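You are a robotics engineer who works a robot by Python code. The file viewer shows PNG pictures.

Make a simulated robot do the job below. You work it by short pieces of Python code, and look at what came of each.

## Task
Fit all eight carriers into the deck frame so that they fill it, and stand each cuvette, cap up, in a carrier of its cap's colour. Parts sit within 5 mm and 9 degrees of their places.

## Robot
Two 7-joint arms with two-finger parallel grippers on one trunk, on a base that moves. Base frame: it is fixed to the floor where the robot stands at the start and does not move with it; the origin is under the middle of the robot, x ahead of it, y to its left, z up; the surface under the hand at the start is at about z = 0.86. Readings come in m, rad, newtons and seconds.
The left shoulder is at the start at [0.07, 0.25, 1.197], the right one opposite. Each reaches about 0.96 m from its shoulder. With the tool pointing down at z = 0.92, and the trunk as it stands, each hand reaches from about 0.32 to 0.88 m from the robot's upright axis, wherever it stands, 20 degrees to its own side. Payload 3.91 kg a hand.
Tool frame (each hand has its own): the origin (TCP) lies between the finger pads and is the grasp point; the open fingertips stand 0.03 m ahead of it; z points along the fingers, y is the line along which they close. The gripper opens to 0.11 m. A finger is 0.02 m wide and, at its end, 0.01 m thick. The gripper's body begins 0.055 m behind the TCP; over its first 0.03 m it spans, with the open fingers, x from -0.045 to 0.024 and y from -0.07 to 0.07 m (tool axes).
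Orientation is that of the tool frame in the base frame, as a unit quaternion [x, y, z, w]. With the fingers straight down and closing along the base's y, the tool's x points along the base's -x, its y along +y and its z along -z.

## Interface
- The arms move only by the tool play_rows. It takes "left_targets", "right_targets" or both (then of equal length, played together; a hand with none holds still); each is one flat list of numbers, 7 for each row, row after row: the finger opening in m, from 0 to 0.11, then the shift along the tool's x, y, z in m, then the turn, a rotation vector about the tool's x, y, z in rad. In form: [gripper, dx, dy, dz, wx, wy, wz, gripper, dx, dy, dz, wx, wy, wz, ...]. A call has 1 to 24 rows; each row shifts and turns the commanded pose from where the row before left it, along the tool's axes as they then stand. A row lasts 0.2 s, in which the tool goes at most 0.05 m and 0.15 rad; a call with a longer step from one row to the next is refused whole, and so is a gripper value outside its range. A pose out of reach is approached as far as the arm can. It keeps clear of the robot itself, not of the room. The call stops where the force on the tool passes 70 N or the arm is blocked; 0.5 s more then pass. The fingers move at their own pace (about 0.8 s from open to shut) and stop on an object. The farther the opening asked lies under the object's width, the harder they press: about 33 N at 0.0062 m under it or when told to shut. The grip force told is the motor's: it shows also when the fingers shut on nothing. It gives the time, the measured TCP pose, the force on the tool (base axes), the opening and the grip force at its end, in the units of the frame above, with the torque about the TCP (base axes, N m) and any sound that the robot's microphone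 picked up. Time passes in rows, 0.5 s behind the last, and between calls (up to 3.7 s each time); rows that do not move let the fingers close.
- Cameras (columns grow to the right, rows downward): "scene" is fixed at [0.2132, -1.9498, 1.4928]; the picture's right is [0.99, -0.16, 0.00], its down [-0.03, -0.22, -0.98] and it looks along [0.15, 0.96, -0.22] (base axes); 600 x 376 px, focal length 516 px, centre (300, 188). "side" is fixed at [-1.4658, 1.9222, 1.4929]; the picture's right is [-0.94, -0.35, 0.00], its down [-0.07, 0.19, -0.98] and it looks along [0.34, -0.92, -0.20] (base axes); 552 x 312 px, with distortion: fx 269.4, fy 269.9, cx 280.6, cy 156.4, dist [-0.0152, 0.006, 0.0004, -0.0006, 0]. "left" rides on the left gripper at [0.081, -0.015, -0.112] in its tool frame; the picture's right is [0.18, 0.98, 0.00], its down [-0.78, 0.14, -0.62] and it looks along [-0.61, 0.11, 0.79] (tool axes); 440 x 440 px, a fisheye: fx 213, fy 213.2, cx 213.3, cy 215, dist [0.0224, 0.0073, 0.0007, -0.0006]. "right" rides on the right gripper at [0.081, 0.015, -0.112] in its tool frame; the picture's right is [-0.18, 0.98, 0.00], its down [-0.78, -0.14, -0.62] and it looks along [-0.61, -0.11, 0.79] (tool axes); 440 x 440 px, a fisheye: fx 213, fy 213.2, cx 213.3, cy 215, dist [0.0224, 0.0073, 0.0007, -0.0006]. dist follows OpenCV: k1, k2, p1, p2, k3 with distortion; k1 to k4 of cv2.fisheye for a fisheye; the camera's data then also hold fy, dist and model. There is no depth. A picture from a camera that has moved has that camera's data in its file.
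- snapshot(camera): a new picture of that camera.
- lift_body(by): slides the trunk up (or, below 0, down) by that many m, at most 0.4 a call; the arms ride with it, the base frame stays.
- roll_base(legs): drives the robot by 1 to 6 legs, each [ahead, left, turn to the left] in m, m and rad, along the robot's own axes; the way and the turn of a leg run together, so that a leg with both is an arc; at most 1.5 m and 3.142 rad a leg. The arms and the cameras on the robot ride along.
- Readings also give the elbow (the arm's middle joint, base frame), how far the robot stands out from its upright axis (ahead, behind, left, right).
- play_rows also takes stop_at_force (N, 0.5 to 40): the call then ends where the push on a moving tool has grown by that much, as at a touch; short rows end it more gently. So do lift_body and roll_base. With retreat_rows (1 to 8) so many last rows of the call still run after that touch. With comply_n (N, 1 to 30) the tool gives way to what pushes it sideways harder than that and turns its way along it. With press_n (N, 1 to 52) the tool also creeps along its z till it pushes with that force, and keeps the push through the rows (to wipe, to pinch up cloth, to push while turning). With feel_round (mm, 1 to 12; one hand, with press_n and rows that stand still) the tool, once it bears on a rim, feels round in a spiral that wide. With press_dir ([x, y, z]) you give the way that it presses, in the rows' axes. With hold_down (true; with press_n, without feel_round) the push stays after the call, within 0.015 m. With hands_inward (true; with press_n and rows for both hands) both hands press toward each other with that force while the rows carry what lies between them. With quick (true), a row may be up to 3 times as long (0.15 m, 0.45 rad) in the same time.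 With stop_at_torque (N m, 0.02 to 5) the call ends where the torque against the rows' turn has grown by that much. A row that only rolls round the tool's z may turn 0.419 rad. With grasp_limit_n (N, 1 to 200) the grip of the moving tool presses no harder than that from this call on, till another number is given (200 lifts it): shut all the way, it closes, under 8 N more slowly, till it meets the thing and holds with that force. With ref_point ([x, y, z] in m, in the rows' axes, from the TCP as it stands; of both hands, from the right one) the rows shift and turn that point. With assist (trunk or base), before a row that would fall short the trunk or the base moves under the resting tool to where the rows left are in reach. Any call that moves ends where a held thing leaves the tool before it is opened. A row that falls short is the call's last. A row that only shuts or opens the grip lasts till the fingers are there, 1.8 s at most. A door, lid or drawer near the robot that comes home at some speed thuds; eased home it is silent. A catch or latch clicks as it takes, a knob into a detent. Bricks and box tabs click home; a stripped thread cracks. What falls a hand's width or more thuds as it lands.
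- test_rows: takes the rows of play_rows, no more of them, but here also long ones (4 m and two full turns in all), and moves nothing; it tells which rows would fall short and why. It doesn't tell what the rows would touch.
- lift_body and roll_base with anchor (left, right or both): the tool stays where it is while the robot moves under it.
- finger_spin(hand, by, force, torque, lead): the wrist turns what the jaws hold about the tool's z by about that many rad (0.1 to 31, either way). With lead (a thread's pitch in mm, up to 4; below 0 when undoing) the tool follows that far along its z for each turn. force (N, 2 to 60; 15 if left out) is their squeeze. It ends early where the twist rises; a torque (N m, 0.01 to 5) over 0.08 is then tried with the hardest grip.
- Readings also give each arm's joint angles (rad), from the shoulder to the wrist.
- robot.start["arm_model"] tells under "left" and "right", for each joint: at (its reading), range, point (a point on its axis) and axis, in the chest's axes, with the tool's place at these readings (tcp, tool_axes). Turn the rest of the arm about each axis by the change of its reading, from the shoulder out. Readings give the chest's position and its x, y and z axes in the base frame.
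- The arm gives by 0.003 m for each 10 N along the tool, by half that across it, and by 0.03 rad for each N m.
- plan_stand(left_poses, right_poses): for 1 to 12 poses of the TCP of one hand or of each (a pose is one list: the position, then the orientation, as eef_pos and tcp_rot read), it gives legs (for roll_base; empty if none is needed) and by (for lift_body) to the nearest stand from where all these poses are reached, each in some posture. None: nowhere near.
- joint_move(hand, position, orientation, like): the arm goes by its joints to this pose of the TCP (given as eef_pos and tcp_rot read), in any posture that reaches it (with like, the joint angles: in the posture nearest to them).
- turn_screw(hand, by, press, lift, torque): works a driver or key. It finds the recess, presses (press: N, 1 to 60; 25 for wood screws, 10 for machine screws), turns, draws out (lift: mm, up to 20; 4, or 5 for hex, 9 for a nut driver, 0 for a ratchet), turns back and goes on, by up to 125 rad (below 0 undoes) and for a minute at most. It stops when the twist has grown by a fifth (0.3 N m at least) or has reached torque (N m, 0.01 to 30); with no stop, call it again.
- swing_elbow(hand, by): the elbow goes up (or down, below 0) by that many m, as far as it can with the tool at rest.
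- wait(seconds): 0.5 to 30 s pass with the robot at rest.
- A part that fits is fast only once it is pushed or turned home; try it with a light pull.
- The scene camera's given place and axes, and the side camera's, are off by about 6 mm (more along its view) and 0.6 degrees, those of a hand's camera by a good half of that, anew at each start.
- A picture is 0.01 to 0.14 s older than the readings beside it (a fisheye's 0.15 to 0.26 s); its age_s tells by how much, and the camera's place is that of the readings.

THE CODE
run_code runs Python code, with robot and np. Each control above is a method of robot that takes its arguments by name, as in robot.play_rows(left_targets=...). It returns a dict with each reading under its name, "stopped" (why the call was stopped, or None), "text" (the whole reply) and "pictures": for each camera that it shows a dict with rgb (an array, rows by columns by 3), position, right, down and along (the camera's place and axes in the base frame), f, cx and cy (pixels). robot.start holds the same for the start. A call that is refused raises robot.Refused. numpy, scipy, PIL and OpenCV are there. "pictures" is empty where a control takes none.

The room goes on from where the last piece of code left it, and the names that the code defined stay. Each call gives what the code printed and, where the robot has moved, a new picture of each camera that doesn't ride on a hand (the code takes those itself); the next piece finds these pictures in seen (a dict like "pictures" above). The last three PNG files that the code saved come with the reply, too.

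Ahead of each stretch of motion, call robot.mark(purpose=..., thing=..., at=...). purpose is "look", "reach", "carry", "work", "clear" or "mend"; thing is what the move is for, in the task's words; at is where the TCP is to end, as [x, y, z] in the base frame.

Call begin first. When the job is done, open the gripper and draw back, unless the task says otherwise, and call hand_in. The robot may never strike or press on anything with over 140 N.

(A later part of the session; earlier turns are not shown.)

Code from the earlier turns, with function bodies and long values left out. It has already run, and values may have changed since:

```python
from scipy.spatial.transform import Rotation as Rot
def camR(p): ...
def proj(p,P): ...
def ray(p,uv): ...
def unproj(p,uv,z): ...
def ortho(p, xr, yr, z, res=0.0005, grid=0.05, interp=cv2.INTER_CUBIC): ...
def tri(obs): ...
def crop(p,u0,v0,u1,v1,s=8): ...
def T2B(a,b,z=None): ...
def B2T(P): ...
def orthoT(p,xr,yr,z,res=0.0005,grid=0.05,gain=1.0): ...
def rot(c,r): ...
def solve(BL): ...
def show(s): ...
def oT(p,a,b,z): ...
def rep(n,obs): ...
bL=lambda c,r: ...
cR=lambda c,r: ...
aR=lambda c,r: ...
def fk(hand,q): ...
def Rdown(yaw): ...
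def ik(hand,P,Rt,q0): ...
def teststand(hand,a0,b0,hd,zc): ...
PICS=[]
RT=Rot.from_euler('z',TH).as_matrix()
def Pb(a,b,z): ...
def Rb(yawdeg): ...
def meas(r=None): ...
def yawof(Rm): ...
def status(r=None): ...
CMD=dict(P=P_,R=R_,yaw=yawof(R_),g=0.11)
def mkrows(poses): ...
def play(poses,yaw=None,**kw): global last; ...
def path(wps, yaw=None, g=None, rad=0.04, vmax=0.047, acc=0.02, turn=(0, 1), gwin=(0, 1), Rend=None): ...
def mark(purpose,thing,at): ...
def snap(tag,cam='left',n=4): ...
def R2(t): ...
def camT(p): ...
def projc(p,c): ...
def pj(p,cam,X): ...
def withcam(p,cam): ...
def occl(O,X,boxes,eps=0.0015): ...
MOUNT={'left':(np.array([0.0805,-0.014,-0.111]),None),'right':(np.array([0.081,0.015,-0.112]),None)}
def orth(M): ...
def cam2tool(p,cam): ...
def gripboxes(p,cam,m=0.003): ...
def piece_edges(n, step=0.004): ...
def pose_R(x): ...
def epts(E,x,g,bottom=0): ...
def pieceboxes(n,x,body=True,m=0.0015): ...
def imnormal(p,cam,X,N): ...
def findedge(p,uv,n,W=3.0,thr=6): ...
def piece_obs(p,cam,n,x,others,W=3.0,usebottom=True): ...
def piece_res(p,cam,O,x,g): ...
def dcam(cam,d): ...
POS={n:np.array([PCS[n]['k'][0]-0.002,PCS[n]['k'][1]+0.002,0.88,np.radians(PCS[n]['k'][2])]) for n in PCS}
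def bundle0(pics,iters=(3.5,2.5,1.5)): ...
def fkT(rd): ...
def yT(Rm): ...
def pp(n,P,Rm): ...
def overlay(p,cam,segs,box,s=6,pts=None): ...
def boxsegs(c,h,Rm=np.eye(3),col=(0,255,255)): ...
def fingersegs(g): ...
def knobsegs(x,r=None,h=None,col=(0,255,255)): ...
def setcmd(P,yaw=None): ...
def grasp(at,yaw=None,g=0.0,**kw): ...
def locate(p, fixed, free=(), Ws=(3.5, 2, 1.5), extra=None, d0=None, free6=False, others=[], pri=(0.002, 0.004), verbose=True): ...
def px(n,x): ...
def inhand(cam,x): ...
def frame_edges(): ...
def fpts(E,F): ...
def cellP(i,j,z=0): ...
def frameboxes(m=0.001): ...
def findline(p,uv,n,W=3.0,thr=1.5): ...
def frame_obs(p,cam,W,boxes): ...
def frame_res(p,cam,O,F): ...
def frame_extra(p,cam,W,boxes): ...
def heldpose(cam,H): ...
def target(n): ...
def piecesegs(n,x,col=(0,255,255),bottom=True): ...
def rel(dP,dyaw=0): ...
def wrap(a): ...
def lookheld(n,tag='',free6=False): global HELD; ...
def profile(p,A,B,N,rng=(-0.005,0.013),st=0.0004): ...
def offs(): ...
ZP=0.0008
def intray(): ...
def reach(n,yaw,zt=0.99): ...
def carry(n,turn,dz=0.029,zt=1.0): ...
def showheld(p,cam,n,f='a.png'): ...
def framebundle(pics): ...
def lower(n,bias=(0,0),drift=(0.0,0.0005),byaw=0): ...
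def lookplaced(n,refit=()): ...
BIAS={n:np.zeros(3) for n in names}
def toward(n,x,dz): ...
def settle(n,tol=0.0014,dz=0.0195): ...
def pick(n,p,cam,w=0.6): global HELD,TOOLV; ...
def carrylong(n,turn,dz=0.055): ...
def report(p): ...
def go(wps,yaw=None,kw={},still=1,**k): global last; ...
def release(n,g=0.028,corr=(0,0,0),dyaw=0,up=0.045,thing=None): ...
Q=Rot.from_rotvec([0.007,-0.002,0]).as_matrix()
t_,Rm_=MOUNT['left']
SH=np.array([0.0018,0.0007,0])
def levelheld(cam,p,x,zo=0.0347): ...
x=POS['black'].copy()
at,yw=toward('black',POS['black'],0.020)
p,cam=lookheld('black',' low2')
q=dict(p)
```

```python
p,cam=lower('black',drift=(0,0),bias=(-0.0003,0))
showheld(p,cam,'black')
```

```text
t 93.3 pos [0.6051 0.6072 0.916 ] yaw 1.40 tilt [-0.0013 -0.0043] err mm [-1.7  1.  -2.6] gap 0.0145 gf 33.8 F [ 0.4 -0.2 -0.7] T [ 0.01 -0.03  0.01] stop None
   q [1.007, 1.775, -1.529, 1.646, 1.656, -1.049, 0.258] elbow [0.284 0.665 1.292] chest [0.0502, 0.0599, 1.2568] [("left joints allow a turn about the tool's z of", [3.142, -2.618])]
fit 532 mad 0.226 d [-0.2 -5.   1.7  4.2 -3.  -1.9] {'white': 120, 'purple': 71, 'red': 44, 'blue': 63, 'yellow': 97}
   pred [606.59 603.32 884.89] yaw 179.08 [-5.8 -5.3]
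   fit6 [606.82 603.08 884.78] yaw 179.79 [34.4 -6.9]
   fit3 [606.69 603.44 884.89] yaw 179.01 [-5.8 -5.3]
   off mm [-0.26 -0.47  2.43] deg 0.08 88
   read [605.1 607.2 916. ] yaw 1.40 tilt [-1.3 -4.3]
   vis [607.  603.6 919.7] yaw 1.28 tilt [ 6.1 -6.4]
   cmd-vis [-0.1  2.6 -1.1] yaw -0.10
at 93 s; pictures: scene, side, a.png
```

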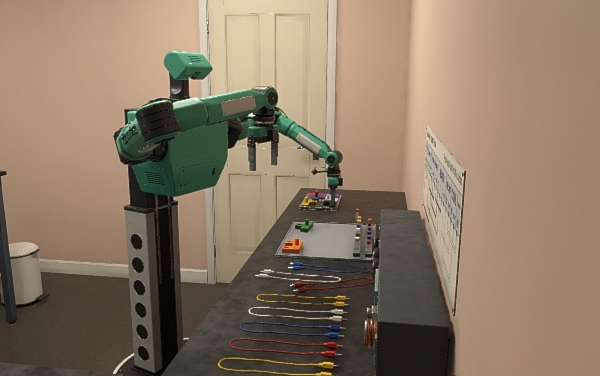

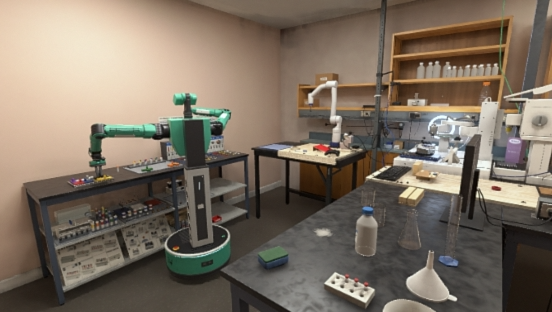

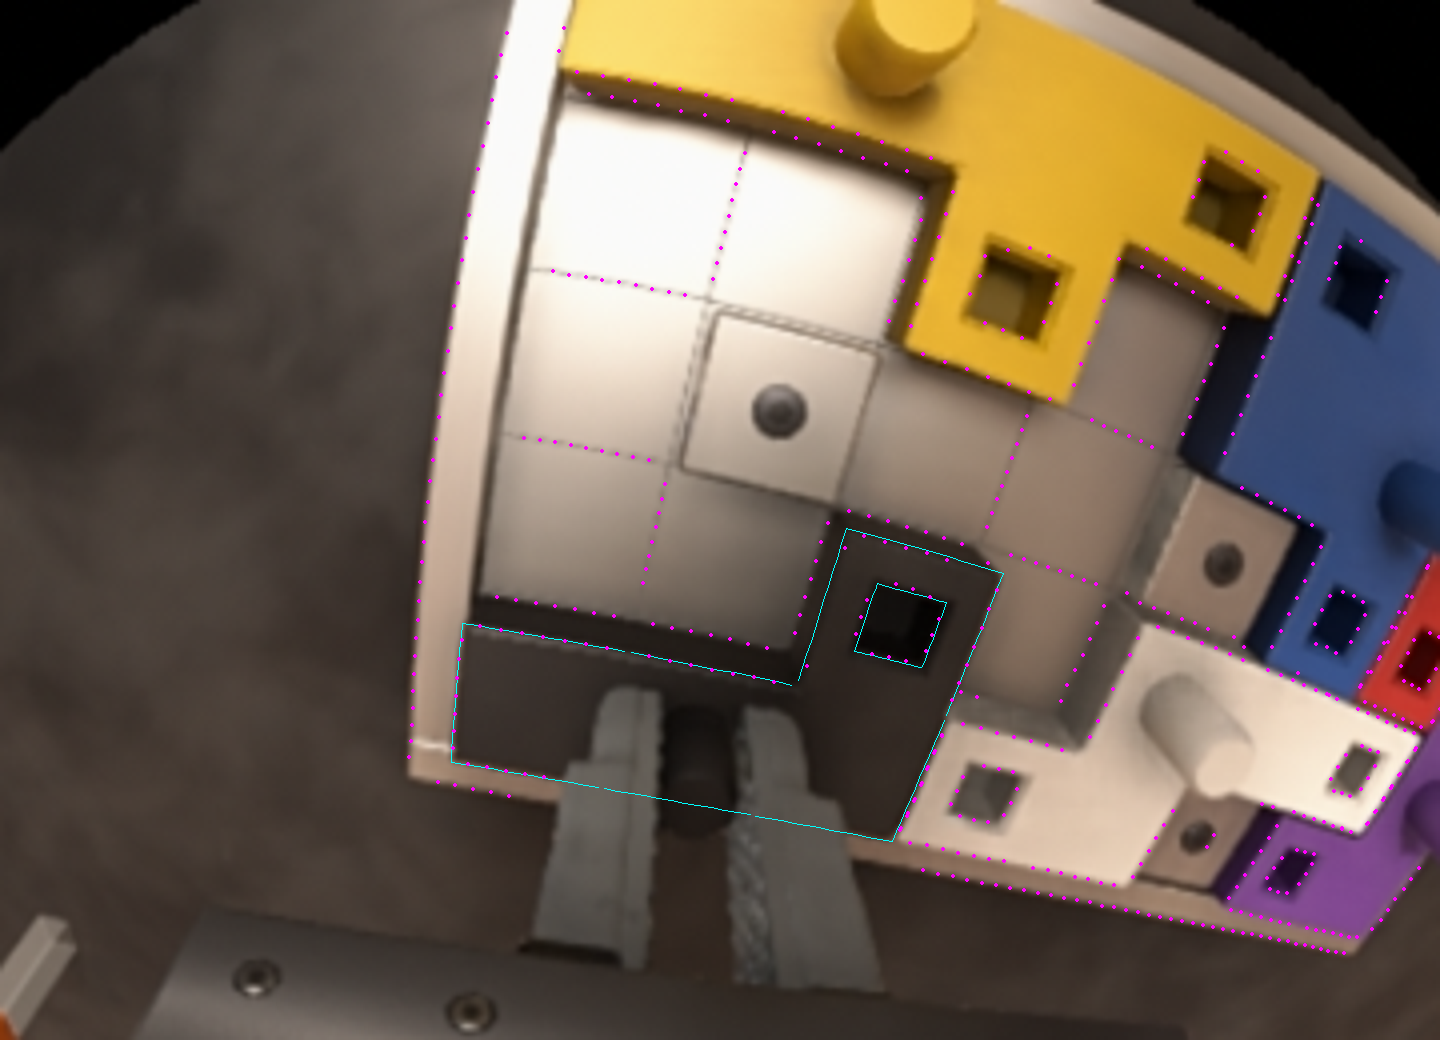

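```python
release('black',corr=(0.0009,0.0003,-0.0006))
p,cam=lookplaced('black',['white','blue','yellow','red','purple']); report(p); showheld(p,cam,'black')
DT=np.array([0.2,-2.5,0.7,4.5,1.5,-0.3])*1e-3
p,cam=reach('orange',0)
crop(p,0,0,440,300,3).save('b.png')
```

```text
t 94.9 pos [0.6053 0.6075 0.9606] yaw 1.29 tilt [-0.0013 -0.0043] err mm [-2.4  1.1 -2.4] gap 0.0288 gf 0.0 F [ 0.  -0.8  0.3] T [0.03 0.02 0.  ] stop None
   q [1.026, 1.824, -1.449, 1.684, 1.667, -1.152, 0.253] elbow [0.269 0.667 1.302] chest [0.05, 0.0599, 1.2568] [("left joints allow a turn about the tool's z of", [3.142, -2.618])]
fit 651 mad 0.145 d [ 1.6 -5.4 -1.   8.4  2.9  1.1] {'black': 69, 'white': 91, 'blue': 95, 'yellow': 78, 'red': 69, 'purple': 75}
    white off [-0.18  0.05  0.8 ] deg -0.01
    purple off [0.45 1.08 0.8 ] deg -1.31
    red off [-1.21  1.87  0.8 ] deg -0.46
    blue off [0.39 1.31 0.8 ] deg 0.11
    yellow off [-0.38  0.67  0.8 ] deg -0.50
    black off [0.04 0.35 0.8 ] deg 0.11
   read [605.3 607.5 960.6] yaw 1.29 tilt [-1.3 -4.3]
   vis [607.8 604.  960.9] yaw 1.36 tilt [-2.5 -3. ]
   cmd-vis [0.  2.5 2.1] yaw -0.19
rows 17
t 99.4 pos [ 0.5257 -0.0193  0.9503] yaw 0.01 tilt [-0.0014 -0.0043] err mm [0.2 2.7 0.3] gap 0.0326 gf 0.1 F [ 0.1  0.9 -0.2] T [-0.   -0.02 -0.01] stop None
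   q [1.15, 0.59, -1.389, 1.958, 1.223, -1.639, 1.707] elbow [0.553 0.348 1.12 ] chest [0.0506, 0.0572, 1.2574] [("left joints allow a turn about the tool's z of", [4.712, -1.396])]
fit 178 mad 0.145 d [ 0.3 -4.3  1.4  7.1  3.1 -0.4] {'orange': 108, 'green': 70}
   read [525.7 -19.3 950.3] yaw 0.01 tilt [-1.4 -4.3]
   vis [525.5 -21.9 951.5] yaw -0.07 tilt [-2.9 -5.2]
   cmd-vis [-0.  -0.1 -1.5] yaw 0.07
  knob [525.5 -22. ]
at 99 s; pictures: scene, side, a.png, b.png
```

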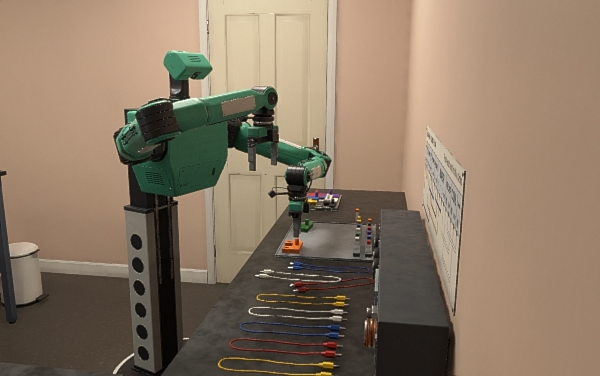

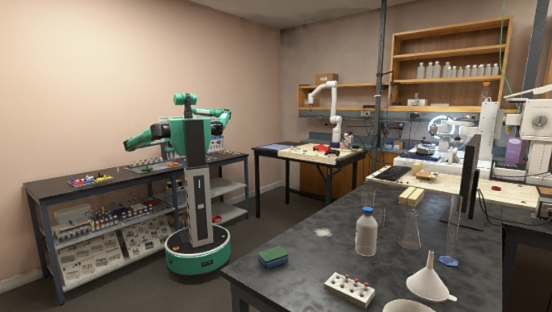

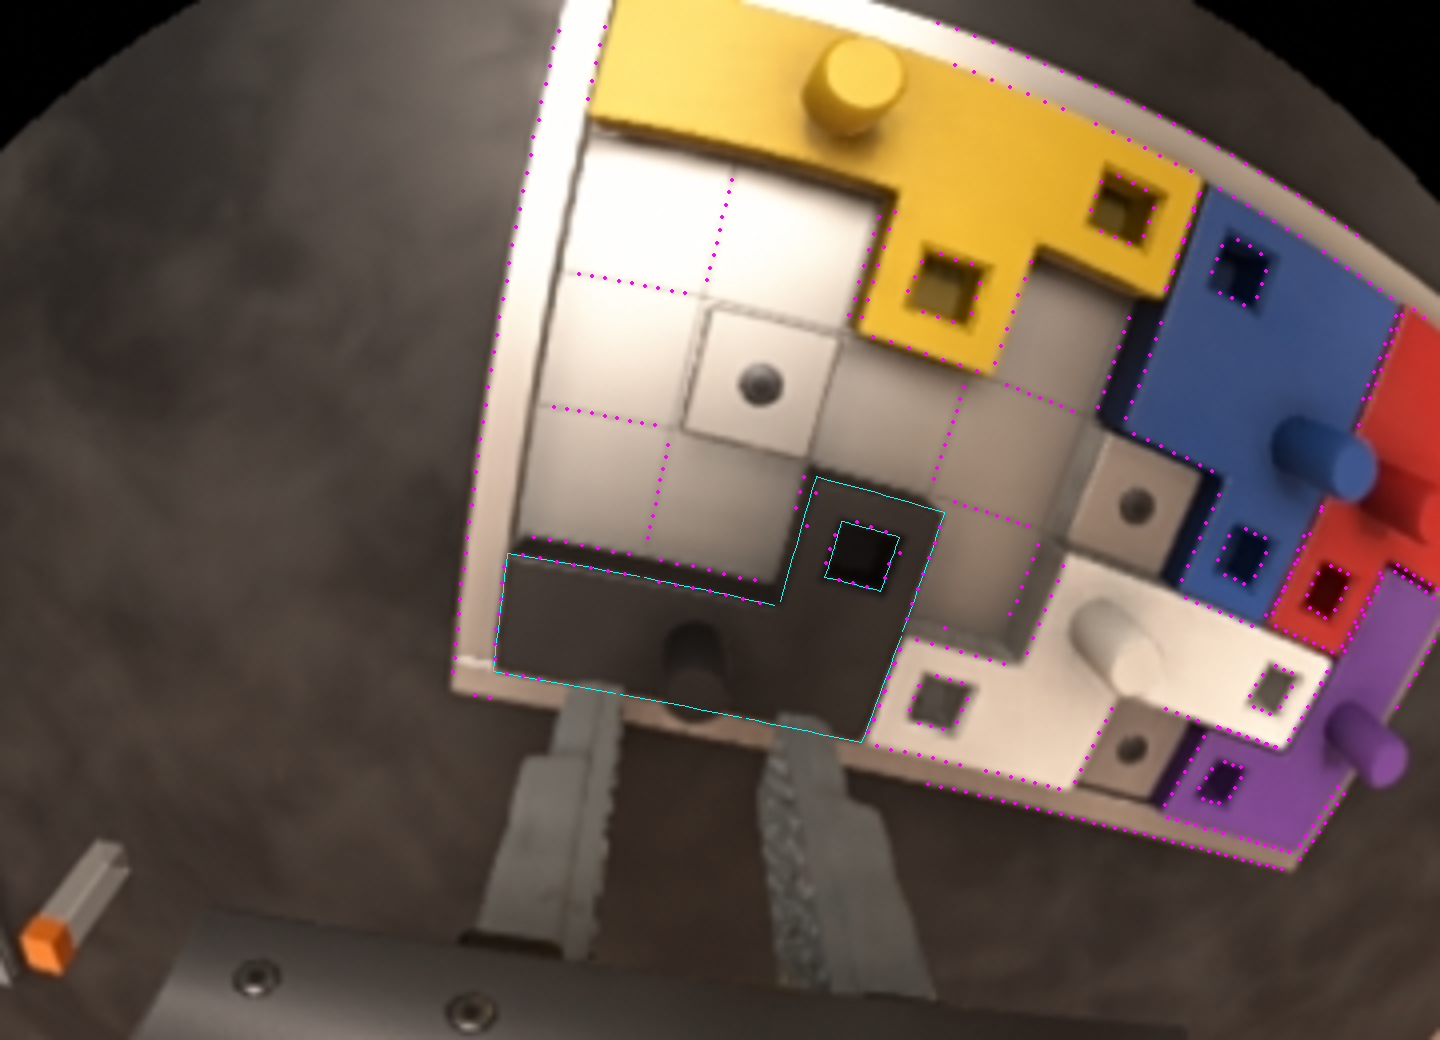

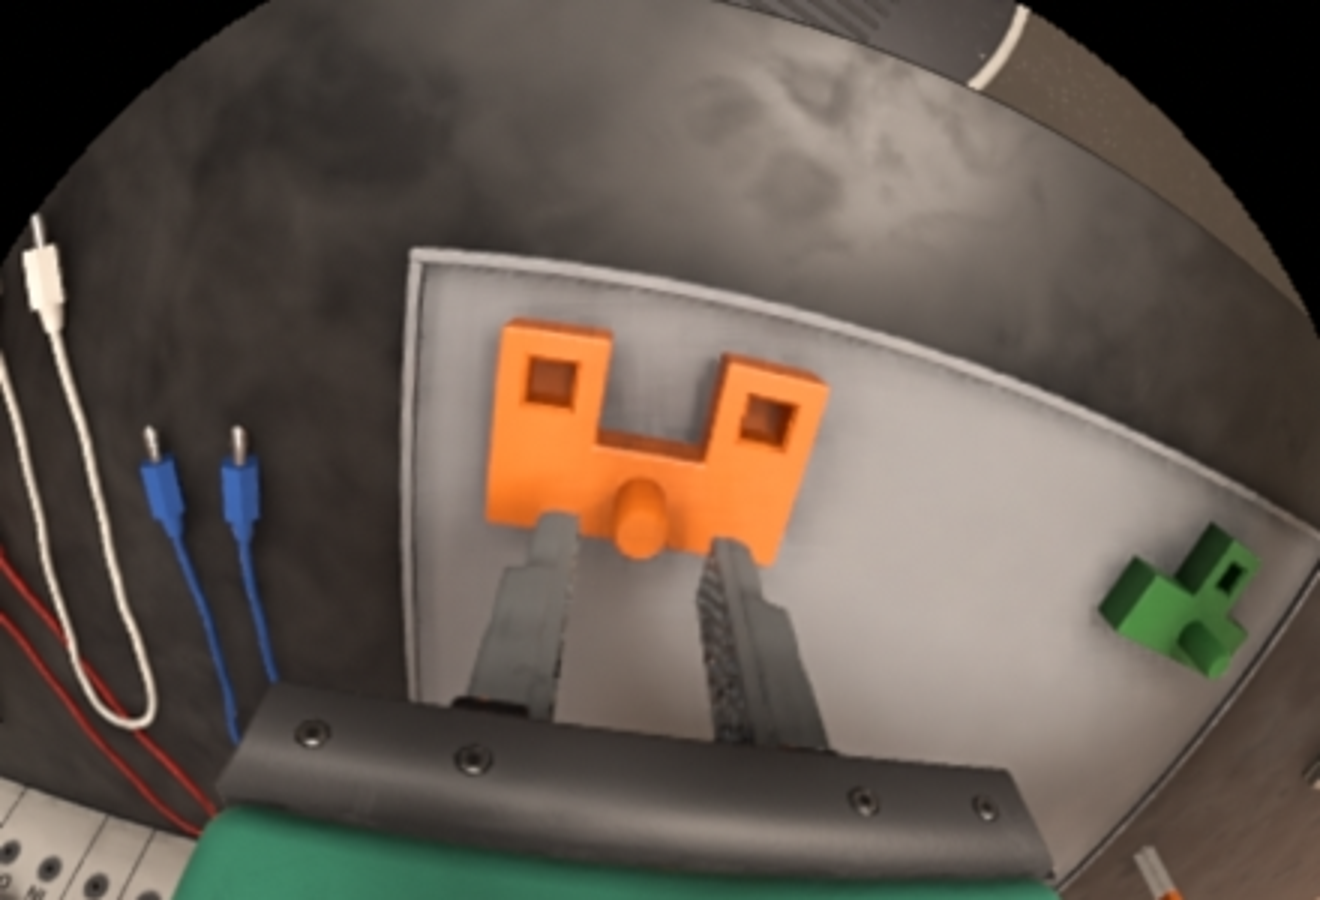

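```python
for n,o in dict(yellow=(-0.5,0.1,0),blue=(0.2,0.85,0),red=(-0.5,1.25,0),purple=(0.2,0.3,-0.2),white=(0,0,-0.05)).items():
    POS[n]=target(n)+np.array([o[0]*1e-3,o[1]*1e-3,ZP,np.radians(o[2])])
BIAS['orange']=np.array([-0.0002,0,0]); OFFF=np.array([0.0002,0.002,-0.0003])
p,cam=pick('orange',p,cam)
carry('orange',-90,dz=0.024)
DD=np.array([1,-2,0.6,-5,-7,0])*1e-3
p,cam=lookheld('orange',' low')
showheld(p,cam,'orange')
```

```text
t 101.0 pos [ 0.5246 -0.0212  0.9142] yaw 0.01 tilt [-0.0017 -0.0023] err mm [-0.9  0.8 -1.1] gap 0.0148 gf 32.9 F [0.3 0.6 0.1] T [ 0.02 -0.02 -0.01] stop None
   q [1.115, 0.586, -1.435, 1.929, 1.173, -1.581, 1.696] elbow [0.545 0.351 1.105] chest [0.0507, 0.0571, 1.2571] [("left joints allow a turn about the tool's z of", [4.712, -1.571])]
fit 185 mad 0.166 d [ 0.5 -2.6  0.1  7.5  1.3  1.8] {'orange': 119, 'green': 66}
fit 185 mad 0.154 d [-0.1 -2.1 -0.   6.9 -0.4  0.5] {'green': 65, 'orange': 120}
   before [525.51 -21.97 881.48] yaw -0.34 []
   after [525.18 -21.66 881.48] yaw -0.32 []
   read [524.6 -21.2 914.2] yaw 0.01 tilt [-1.7 -2.3]
   vis [524.3 -21.6 916.4] yaw -0.18 tilt [-0.7 -4.3]
   cmd-vis [ 1.2 -0.4 -1. ] yaw 0.18
rows 18
t 105.9 pos [0.5416 0.5771 0.9381] yaw -90.64 tilt [-0.0024 -0.0032] err mm [-1.   1.1 -2.9] gap 0.0148 gf 33.0 F [-0.6  0.2 -1.3] T [-0.02  0.    0.03] stop None
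   q [1.061, 1.922, -1.583, 1.901, 1.583, -1.051, -1.227] elbow [0.23  0.673 1.316] chest [0.0496, 0.0605, 1.2564] [("left joints allow a turn about the tool's z of", [1.745, -4.189])]
fit 362 mad 0.130 d [ 1.1 -3.   0.9  0.1 -8.2  3.7] {'white': 79, 'blue': 40, 'yellow': 88, 'black': 48}
   pred [543.18 573.29 905.64] yaw -90.65 [-3.9 -1.6]
   fit6 [543.27 573.23 905.56] yaw -90.55 [19.3 10.5]
   fit3 [543.17 573.4  905.64] yaw -90.53 [-3.9 -1.6]
   off mm [ 0.82  0.28 23.18] deg 0.54 113
   read [541.6 577.1 938.1] yaw -90.64 tilt [-2.4 -3.2]
   vis [543.2 574.2 940.5] yaw -90.51 tilt [-2.5 -2.6]
   cmd-vis [-0.6  1.7  0.6] yaw -0.25
at 106 s; pictures: scene, side, a.png
```

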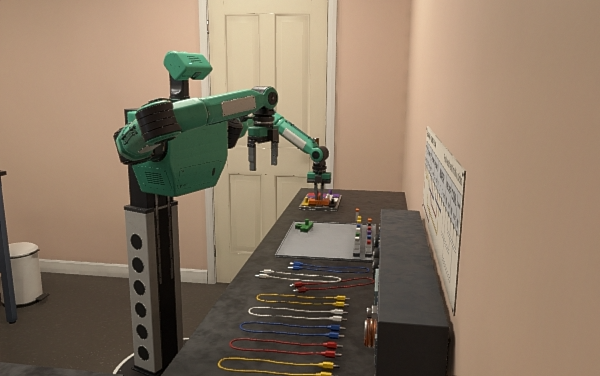

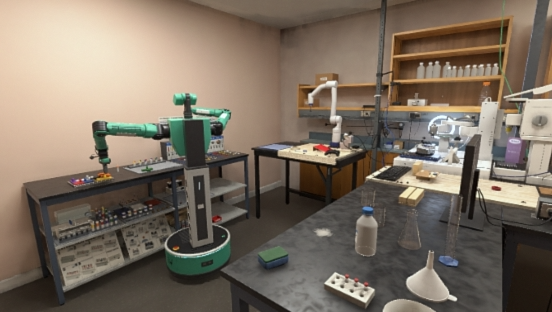

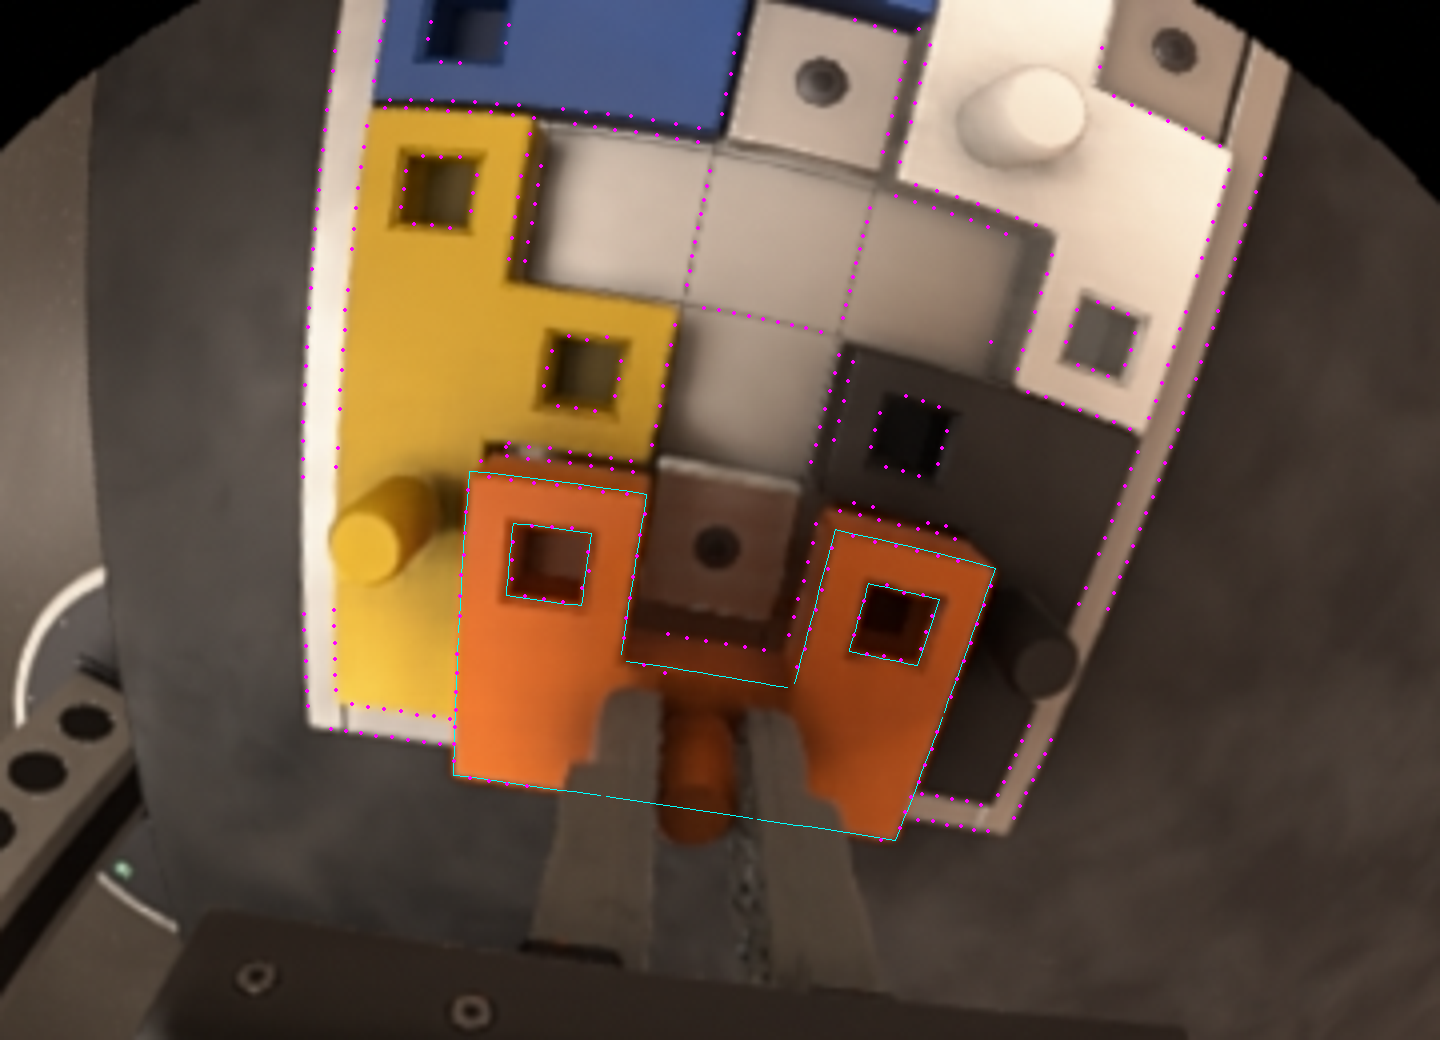

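```python
def lower(n,bias=(0,0),drift=(0.0,0.0),byaw=0):
    x0=POS[n].copy(); z0=B2T(CMD['P'])[2]
    at,yw=toward(n,POS[n],0.0); at[:2]+=bias; yw+=byaw; H=z0-at[2]; ps=[]; free=H-0.017
    for dz in (free*0.25,free*0.7,free+0.0015,free+0.006,free+0.011,H-0.002,H,H):
        ps.append((RT@np.r_[at[:2]+np.array(drift)*dz/H,z0-dz],Rb(yw),0.0))
    r=play(ps,yaw=yw,stop_at_force=6)
    p,cam=lookheld(n,' down')
    if r['stopped']: q=B2T(CMD['P']); setcmd((q[0],q[1],z0+POS[n][2]-x0[2]))
    return p,cam
p,cam=lower('orange',bias=(0.0002,0.0001),byaw=0.05)
showheld(p,cam,'orange')
```

```text
t 107.6 pos [0.5394 0.5776 0.9171] yaw -91.15 tilt [-0.0036 -0.0048] err mm [-2.4  1.8 -0.8] gap 0.0148 gf 33.2 F [ 0.7 -0.7 -0.1] T [ 0.05 -0.08  0.04] stop None
   q [1.042, 1.894, -1.62, 1.881, 1.567, -0.995, -1.223] elbow [0.24  0.67  1.312] chest [0.0495, 0.0605, 1.2564] [("left joints allow a turn about the tool's z of", [1.745, -4.189])]
fit 372 mad 0.207 d [-1.5 -2.8  1.  -0.  -8.1  1.6] {'white': 68, 'blue': 30, 'yellow': 99, 'black': 68}
   pred [540.85 572.71 884.72] yaw -91.13 [-5.2 -2.8]
   fit6 [541.07 572.38 884.34] yaw -91.12 [-8.9 -5.3]
   fit3 [541.05 572.52 884.72] yaw -91.06 [-5.2 -2.8]
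   off mm [-1.3  -0.6   2.26] deg 0.01 103
   read [539.4 577.6 917.1] yaw -91.15 tilt [-3.6 -4.8]
   vis [540.8 573.8 919.6] yaw -91.00 tilt [-1.5 -4.6]
   cmd-vis [ 1.   2.  -1.8] yaw -0.25
at 108 s; pictures: scene, side, a.png
```

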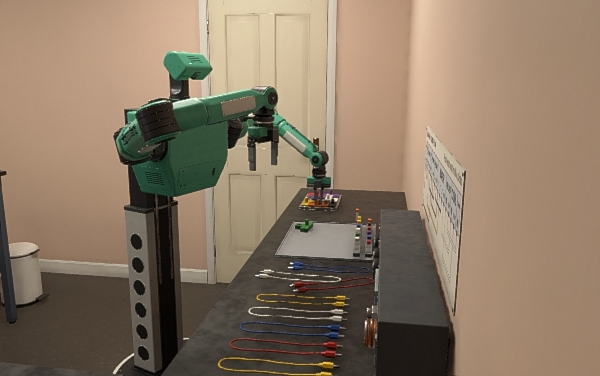

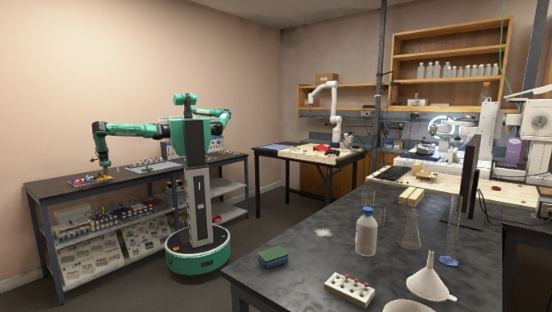

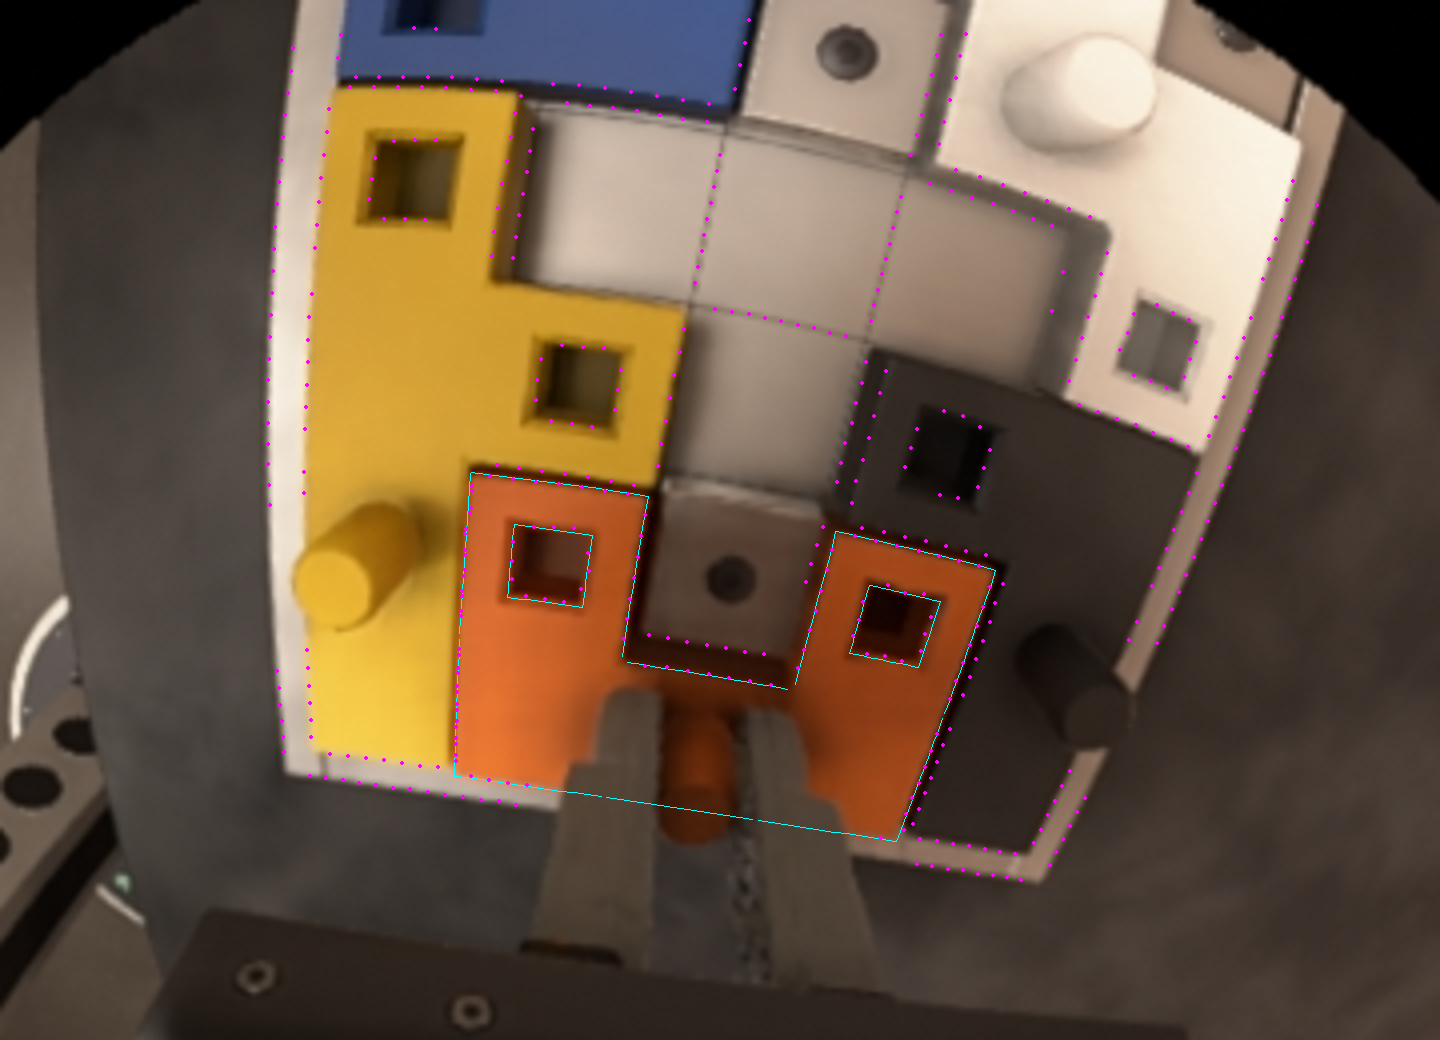

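```python
release('orange',corr=(0.0006,0.0001,-0.0012))
p,cam=lookplaced('orange',['yellow','black']); report(p); showheld(p,cam,'orange')
DT=np.array([0.5,-1,0.7,0,-6,0])*1e-3
p,cam=reach('green',-97)
crop(p,0,0,440,300,3).save('b.png')
```

```text
t 109.3 pos [0.5406 0.5763 0.9599] yaw -91.15 tilt [-0.0036 -0.0048] err mm [-1.8  0.4 -1.8] gap 0.0279 gf 0.0 F [ 0.2  0.2 -0.3] T [ 0.01 -0.02  0.03] stop None
   q [1.089, 1.946, -1.552, 1.916, 1.597, -1.108, -1.243] elbow [0.219 0.672 1.315] chest [0.0497, 0.0587, 1.2559] [("left joints allow a turn about the tool's z of", [1.745, -4.189])]
fit 477 mad 0.134 d [-0.2 -2.4 -1.7  0.3 -2.6  3.4] {'white': 73, 'blue': 32, 'orange': 97, 'yellow': 88, 'black': 69}
    white off [0.  0.  0.8] deg -0.05
    purple off [0.2 0.3 0.8] deg -0.20
    red off [-0.5   1.25  0.8 ] deg 0.00
    blue off [0.2  0.85 0.8 ] deg 0.00
    yellow off [-0.48  0.23  0.8 ] deg -0.42
    black off [-0.94  0.26  0.8 ] deg -0.80
    orange off [-0.53 -0.7   0.8 ] deg 0.01
   read [540.6 576.3 959.9] yaw -91.15 tilt [-3.6 -4.8]
   vis [542.2 573.4 960. ] yaw -91.02 tilt [-8.4 -4.4]
   cmd-vis [0.2 2.5 1.7] yaw -0.23
rows 11
t 112.1 pos [0.5276 0.2323 0.9487] yaw -97.00 tilt [-0.001  -0.0044] err mm [-2.3 -2.7 -1.3] gap 0.0349 gf 0.0 F [ 0.2  0.5 -0.3] T [0.01 0.01 0.01] stop None
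   q [1.087, 1.3, -1.408, 2.271, 1.276, -1.417, -0.328] elbow [0.43  0.589 1.206] chest [0.0496, 0.0594, 1.2566] [("left joints allow a turn about the tool's z of", [2.618, -3.316])]
fit 70 mad 0.204 d [ 1.  -0.1  0.6  0.3 -5.4 -5.8] {'green': 70}
   read [527.6 232.3 948.7] yaw -97.00 tilt [-1.  -4.4]
   vis [528.8 232.5 952. ] yaw -97.38 tilt [-4.7 -3.9]
   cmd-vis [ 1.   2.5 -2. ] yaw 0.38
  knob [529.8 235. ]
at 112 s; pictures: scene, side, a.png, b.png
```

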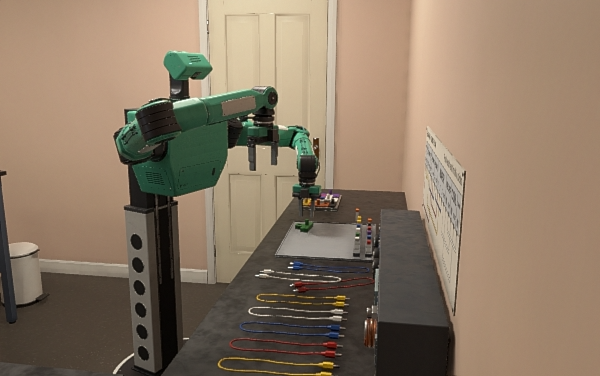

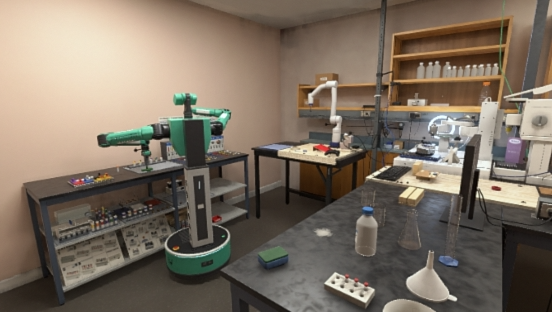

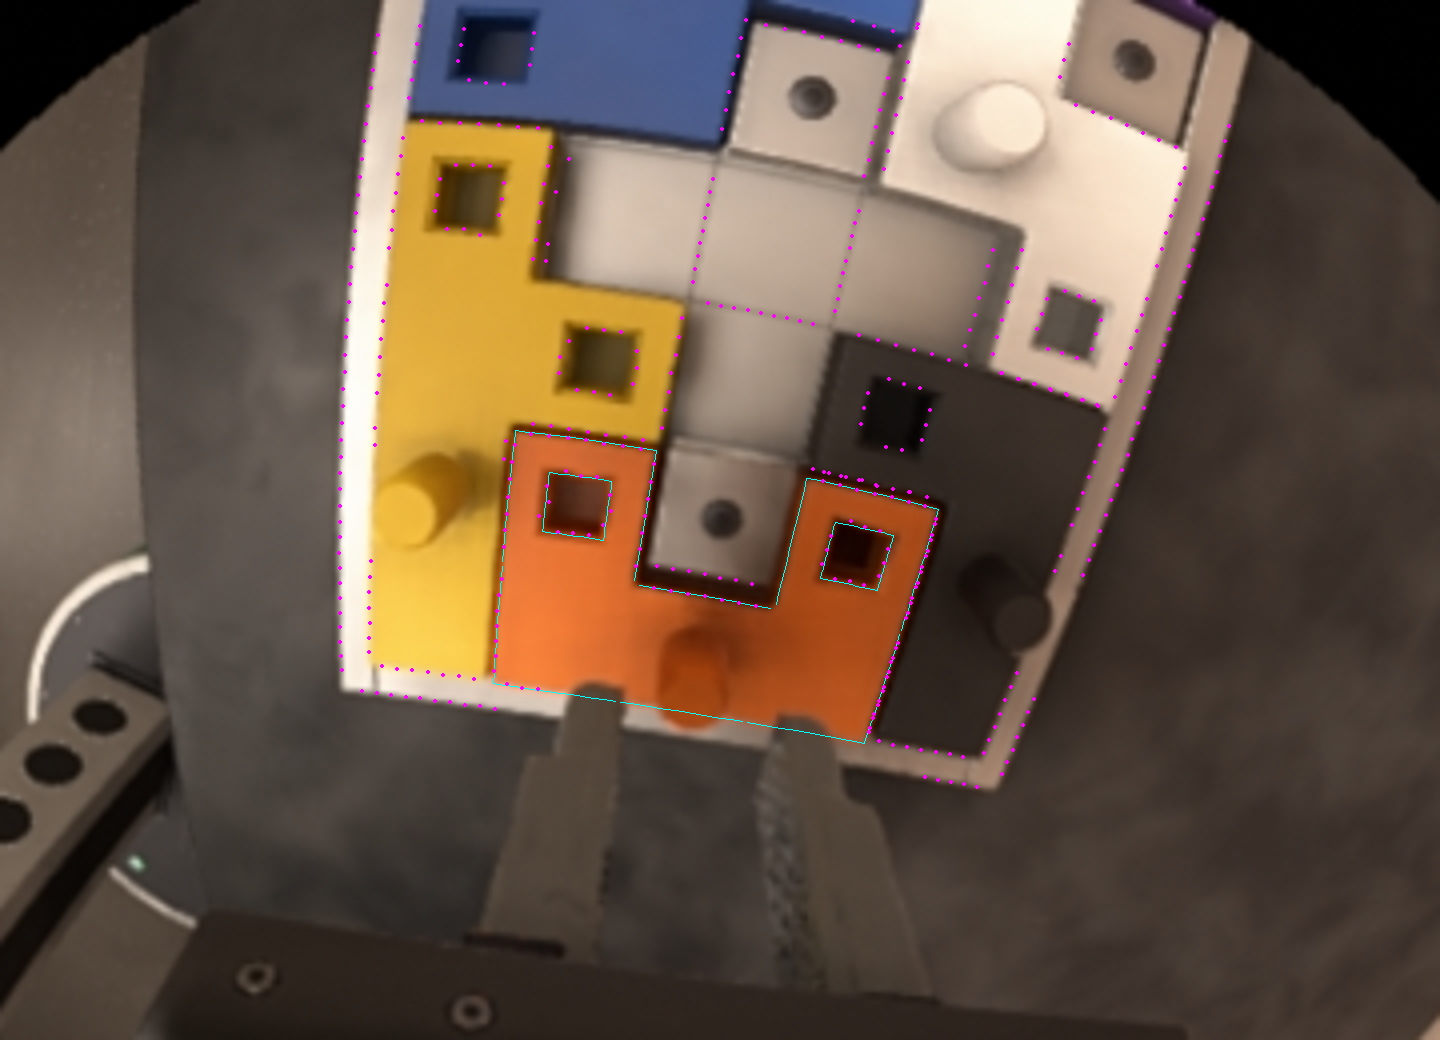

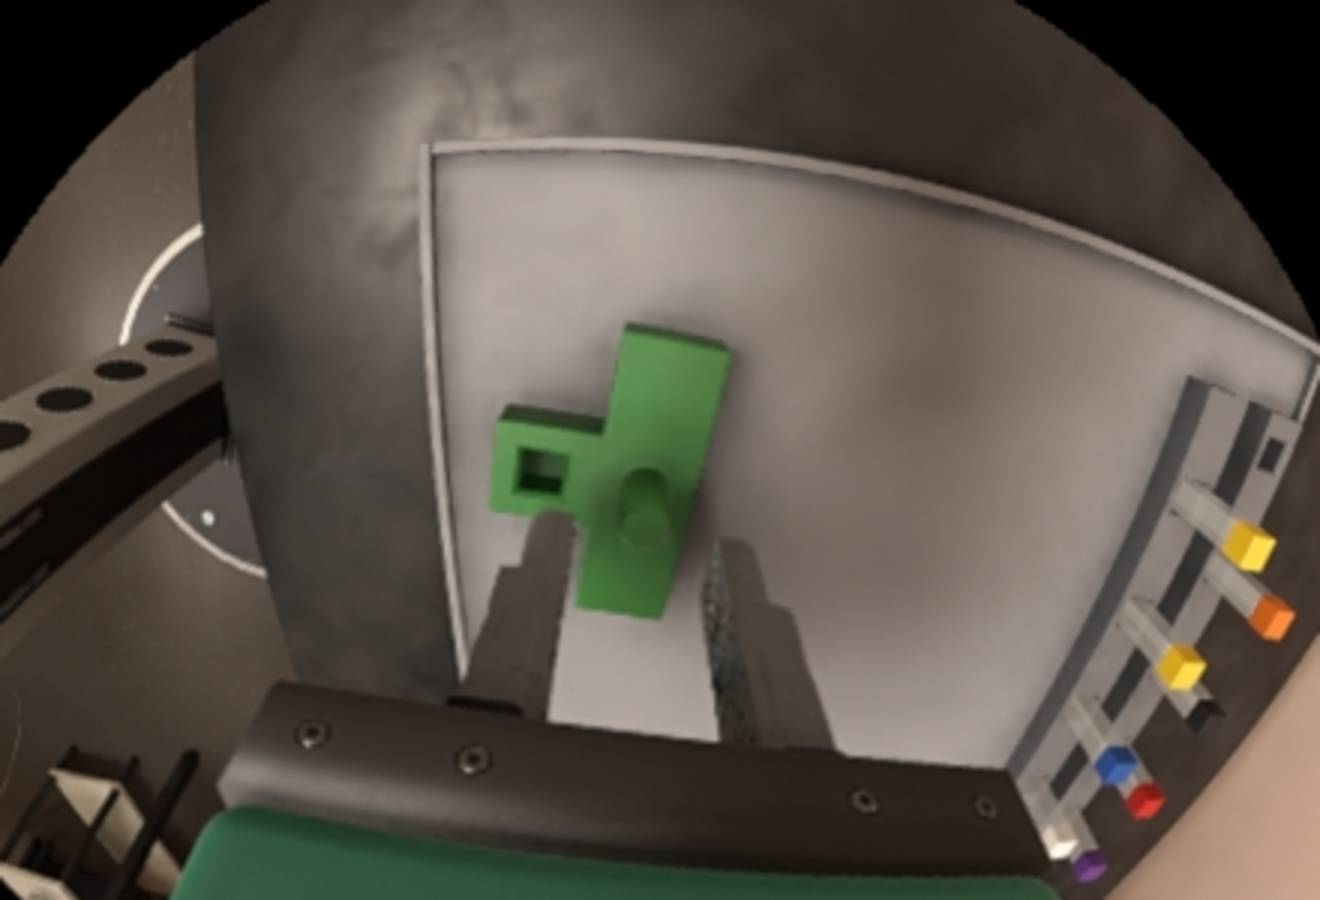

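```python
for n,o in dict(yellow=(-0.55,0.2,-0.3),black=(0.1,0.2,0)).items():
    POS[n]=target(n)+np.array([o[0]*1e-3,o[1]*1e-3,ZP,np.radians(o[2])])
BIAS['green']=np.array([-0.0001,0.00015,0]); OFFF=np.array([-0.0002,0.0025,0.0005])
p,cam=pick('green',p,cam)
HELD=levelheld(cam,p,POS['green'])
carry('green',90,dz=0.024)
DD=np.array([0.2,-4.5,0.8,5,-1,1])*1e-3
p,cam=lookheld('green',' low')
showheld(p,cam,'green')
```

```text
t 113.5 pos [0.5285 0.2372 0.9147] yaw -97.00 tilt [-0.0038 -0.0046] err mm [-1.9  0.7 -0.3] gap 0.0148 gf 33.3 F [0.3 0.3 1. ] T [-0.01 -0.03  0.01] stop None
   q [1.026, 1.286, -1.44, 2.231, 1.21, -1.353, -0.339] elbow [0.431 0.589 1.193] chest [0.0495, 0.0595, 1.2565] [("left joints allow a turn about the tool's z of", [2.618, -3.316])]
fit 63 mad 0.154 d [ 1.6  0.7  1.3 -2.9 -5.1 -5.7] {'green': 63}
fit 62 mad 0.138 d [ 1.6  0.7  1.1 -5.3 -4.8 -5.7] {'green': 62}
   before [529.82 235.02 881.48] yaw -8.00 []
   after [529.79 234.66 881.48] yaw -7.97 []
   read [528.5 237.2 914.7] yaw -97.00 tilt [-3.8 -4.6]
   vis [530.2 236.1 916.9] yaw -97.35 tilt [ -6.8 -10.8]
   cmd-vis [ 0.2  0.4 -1.9] yaw 0.35
in tool [-1.06 -0.07 35.44]
rows 17
t 117.6 pos [0.5386 0.6742 0.9389] yaw 0.14 tilt [ 0.0026 -0.0036] err mm [-3.9  2.3 -3.5] gap 0.0148 gf 32.5 F [-0.2  0.2 -2. ] T [ 0.03  0.02 -0.02] stop None
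   q [1.115, 1.96, -1.66, 1.682, 1.703, -1.042, 0.061] elbow [0.214 0.673 1.316] chest [0.0489, 0.0605, 1.2565] [("left joints allow a turn about the tool's z of", [2.967, -2.967])]
fit 562 mad 0.237 d [ 0.6 -4.9  0.9  6.9  1.8 -1.6] {'white': 43, 'purple': 47, 'red': 67, 'blue': 72, 'yellow': 78, 'black': 28, 'orange': 101}
   pred [541.87 670.17 907.18] yaw 89.40 [-2.6 -2. ]
   fit6 [541.36 670.25 907.63] yaw 89.49 [16.3 20.1]
   fit3 [541.38 670.34 907.18] yaw 89.35 [-2.6 -2. ]
   off mm [-2.77  1.24 24.72] deg 0.43 58
   read [538.6 674.2 938.9] yaw 0.14 tilt [ 2.6 -3.6]
   vis [540.7 670.3 941.9] yaw 0.02 tilt [ 2.4 -2.5]
   cmd-vis [1.8 1.6 0.5] yaw -0.12
at 118 s; pictures: scene, side, a.png
```

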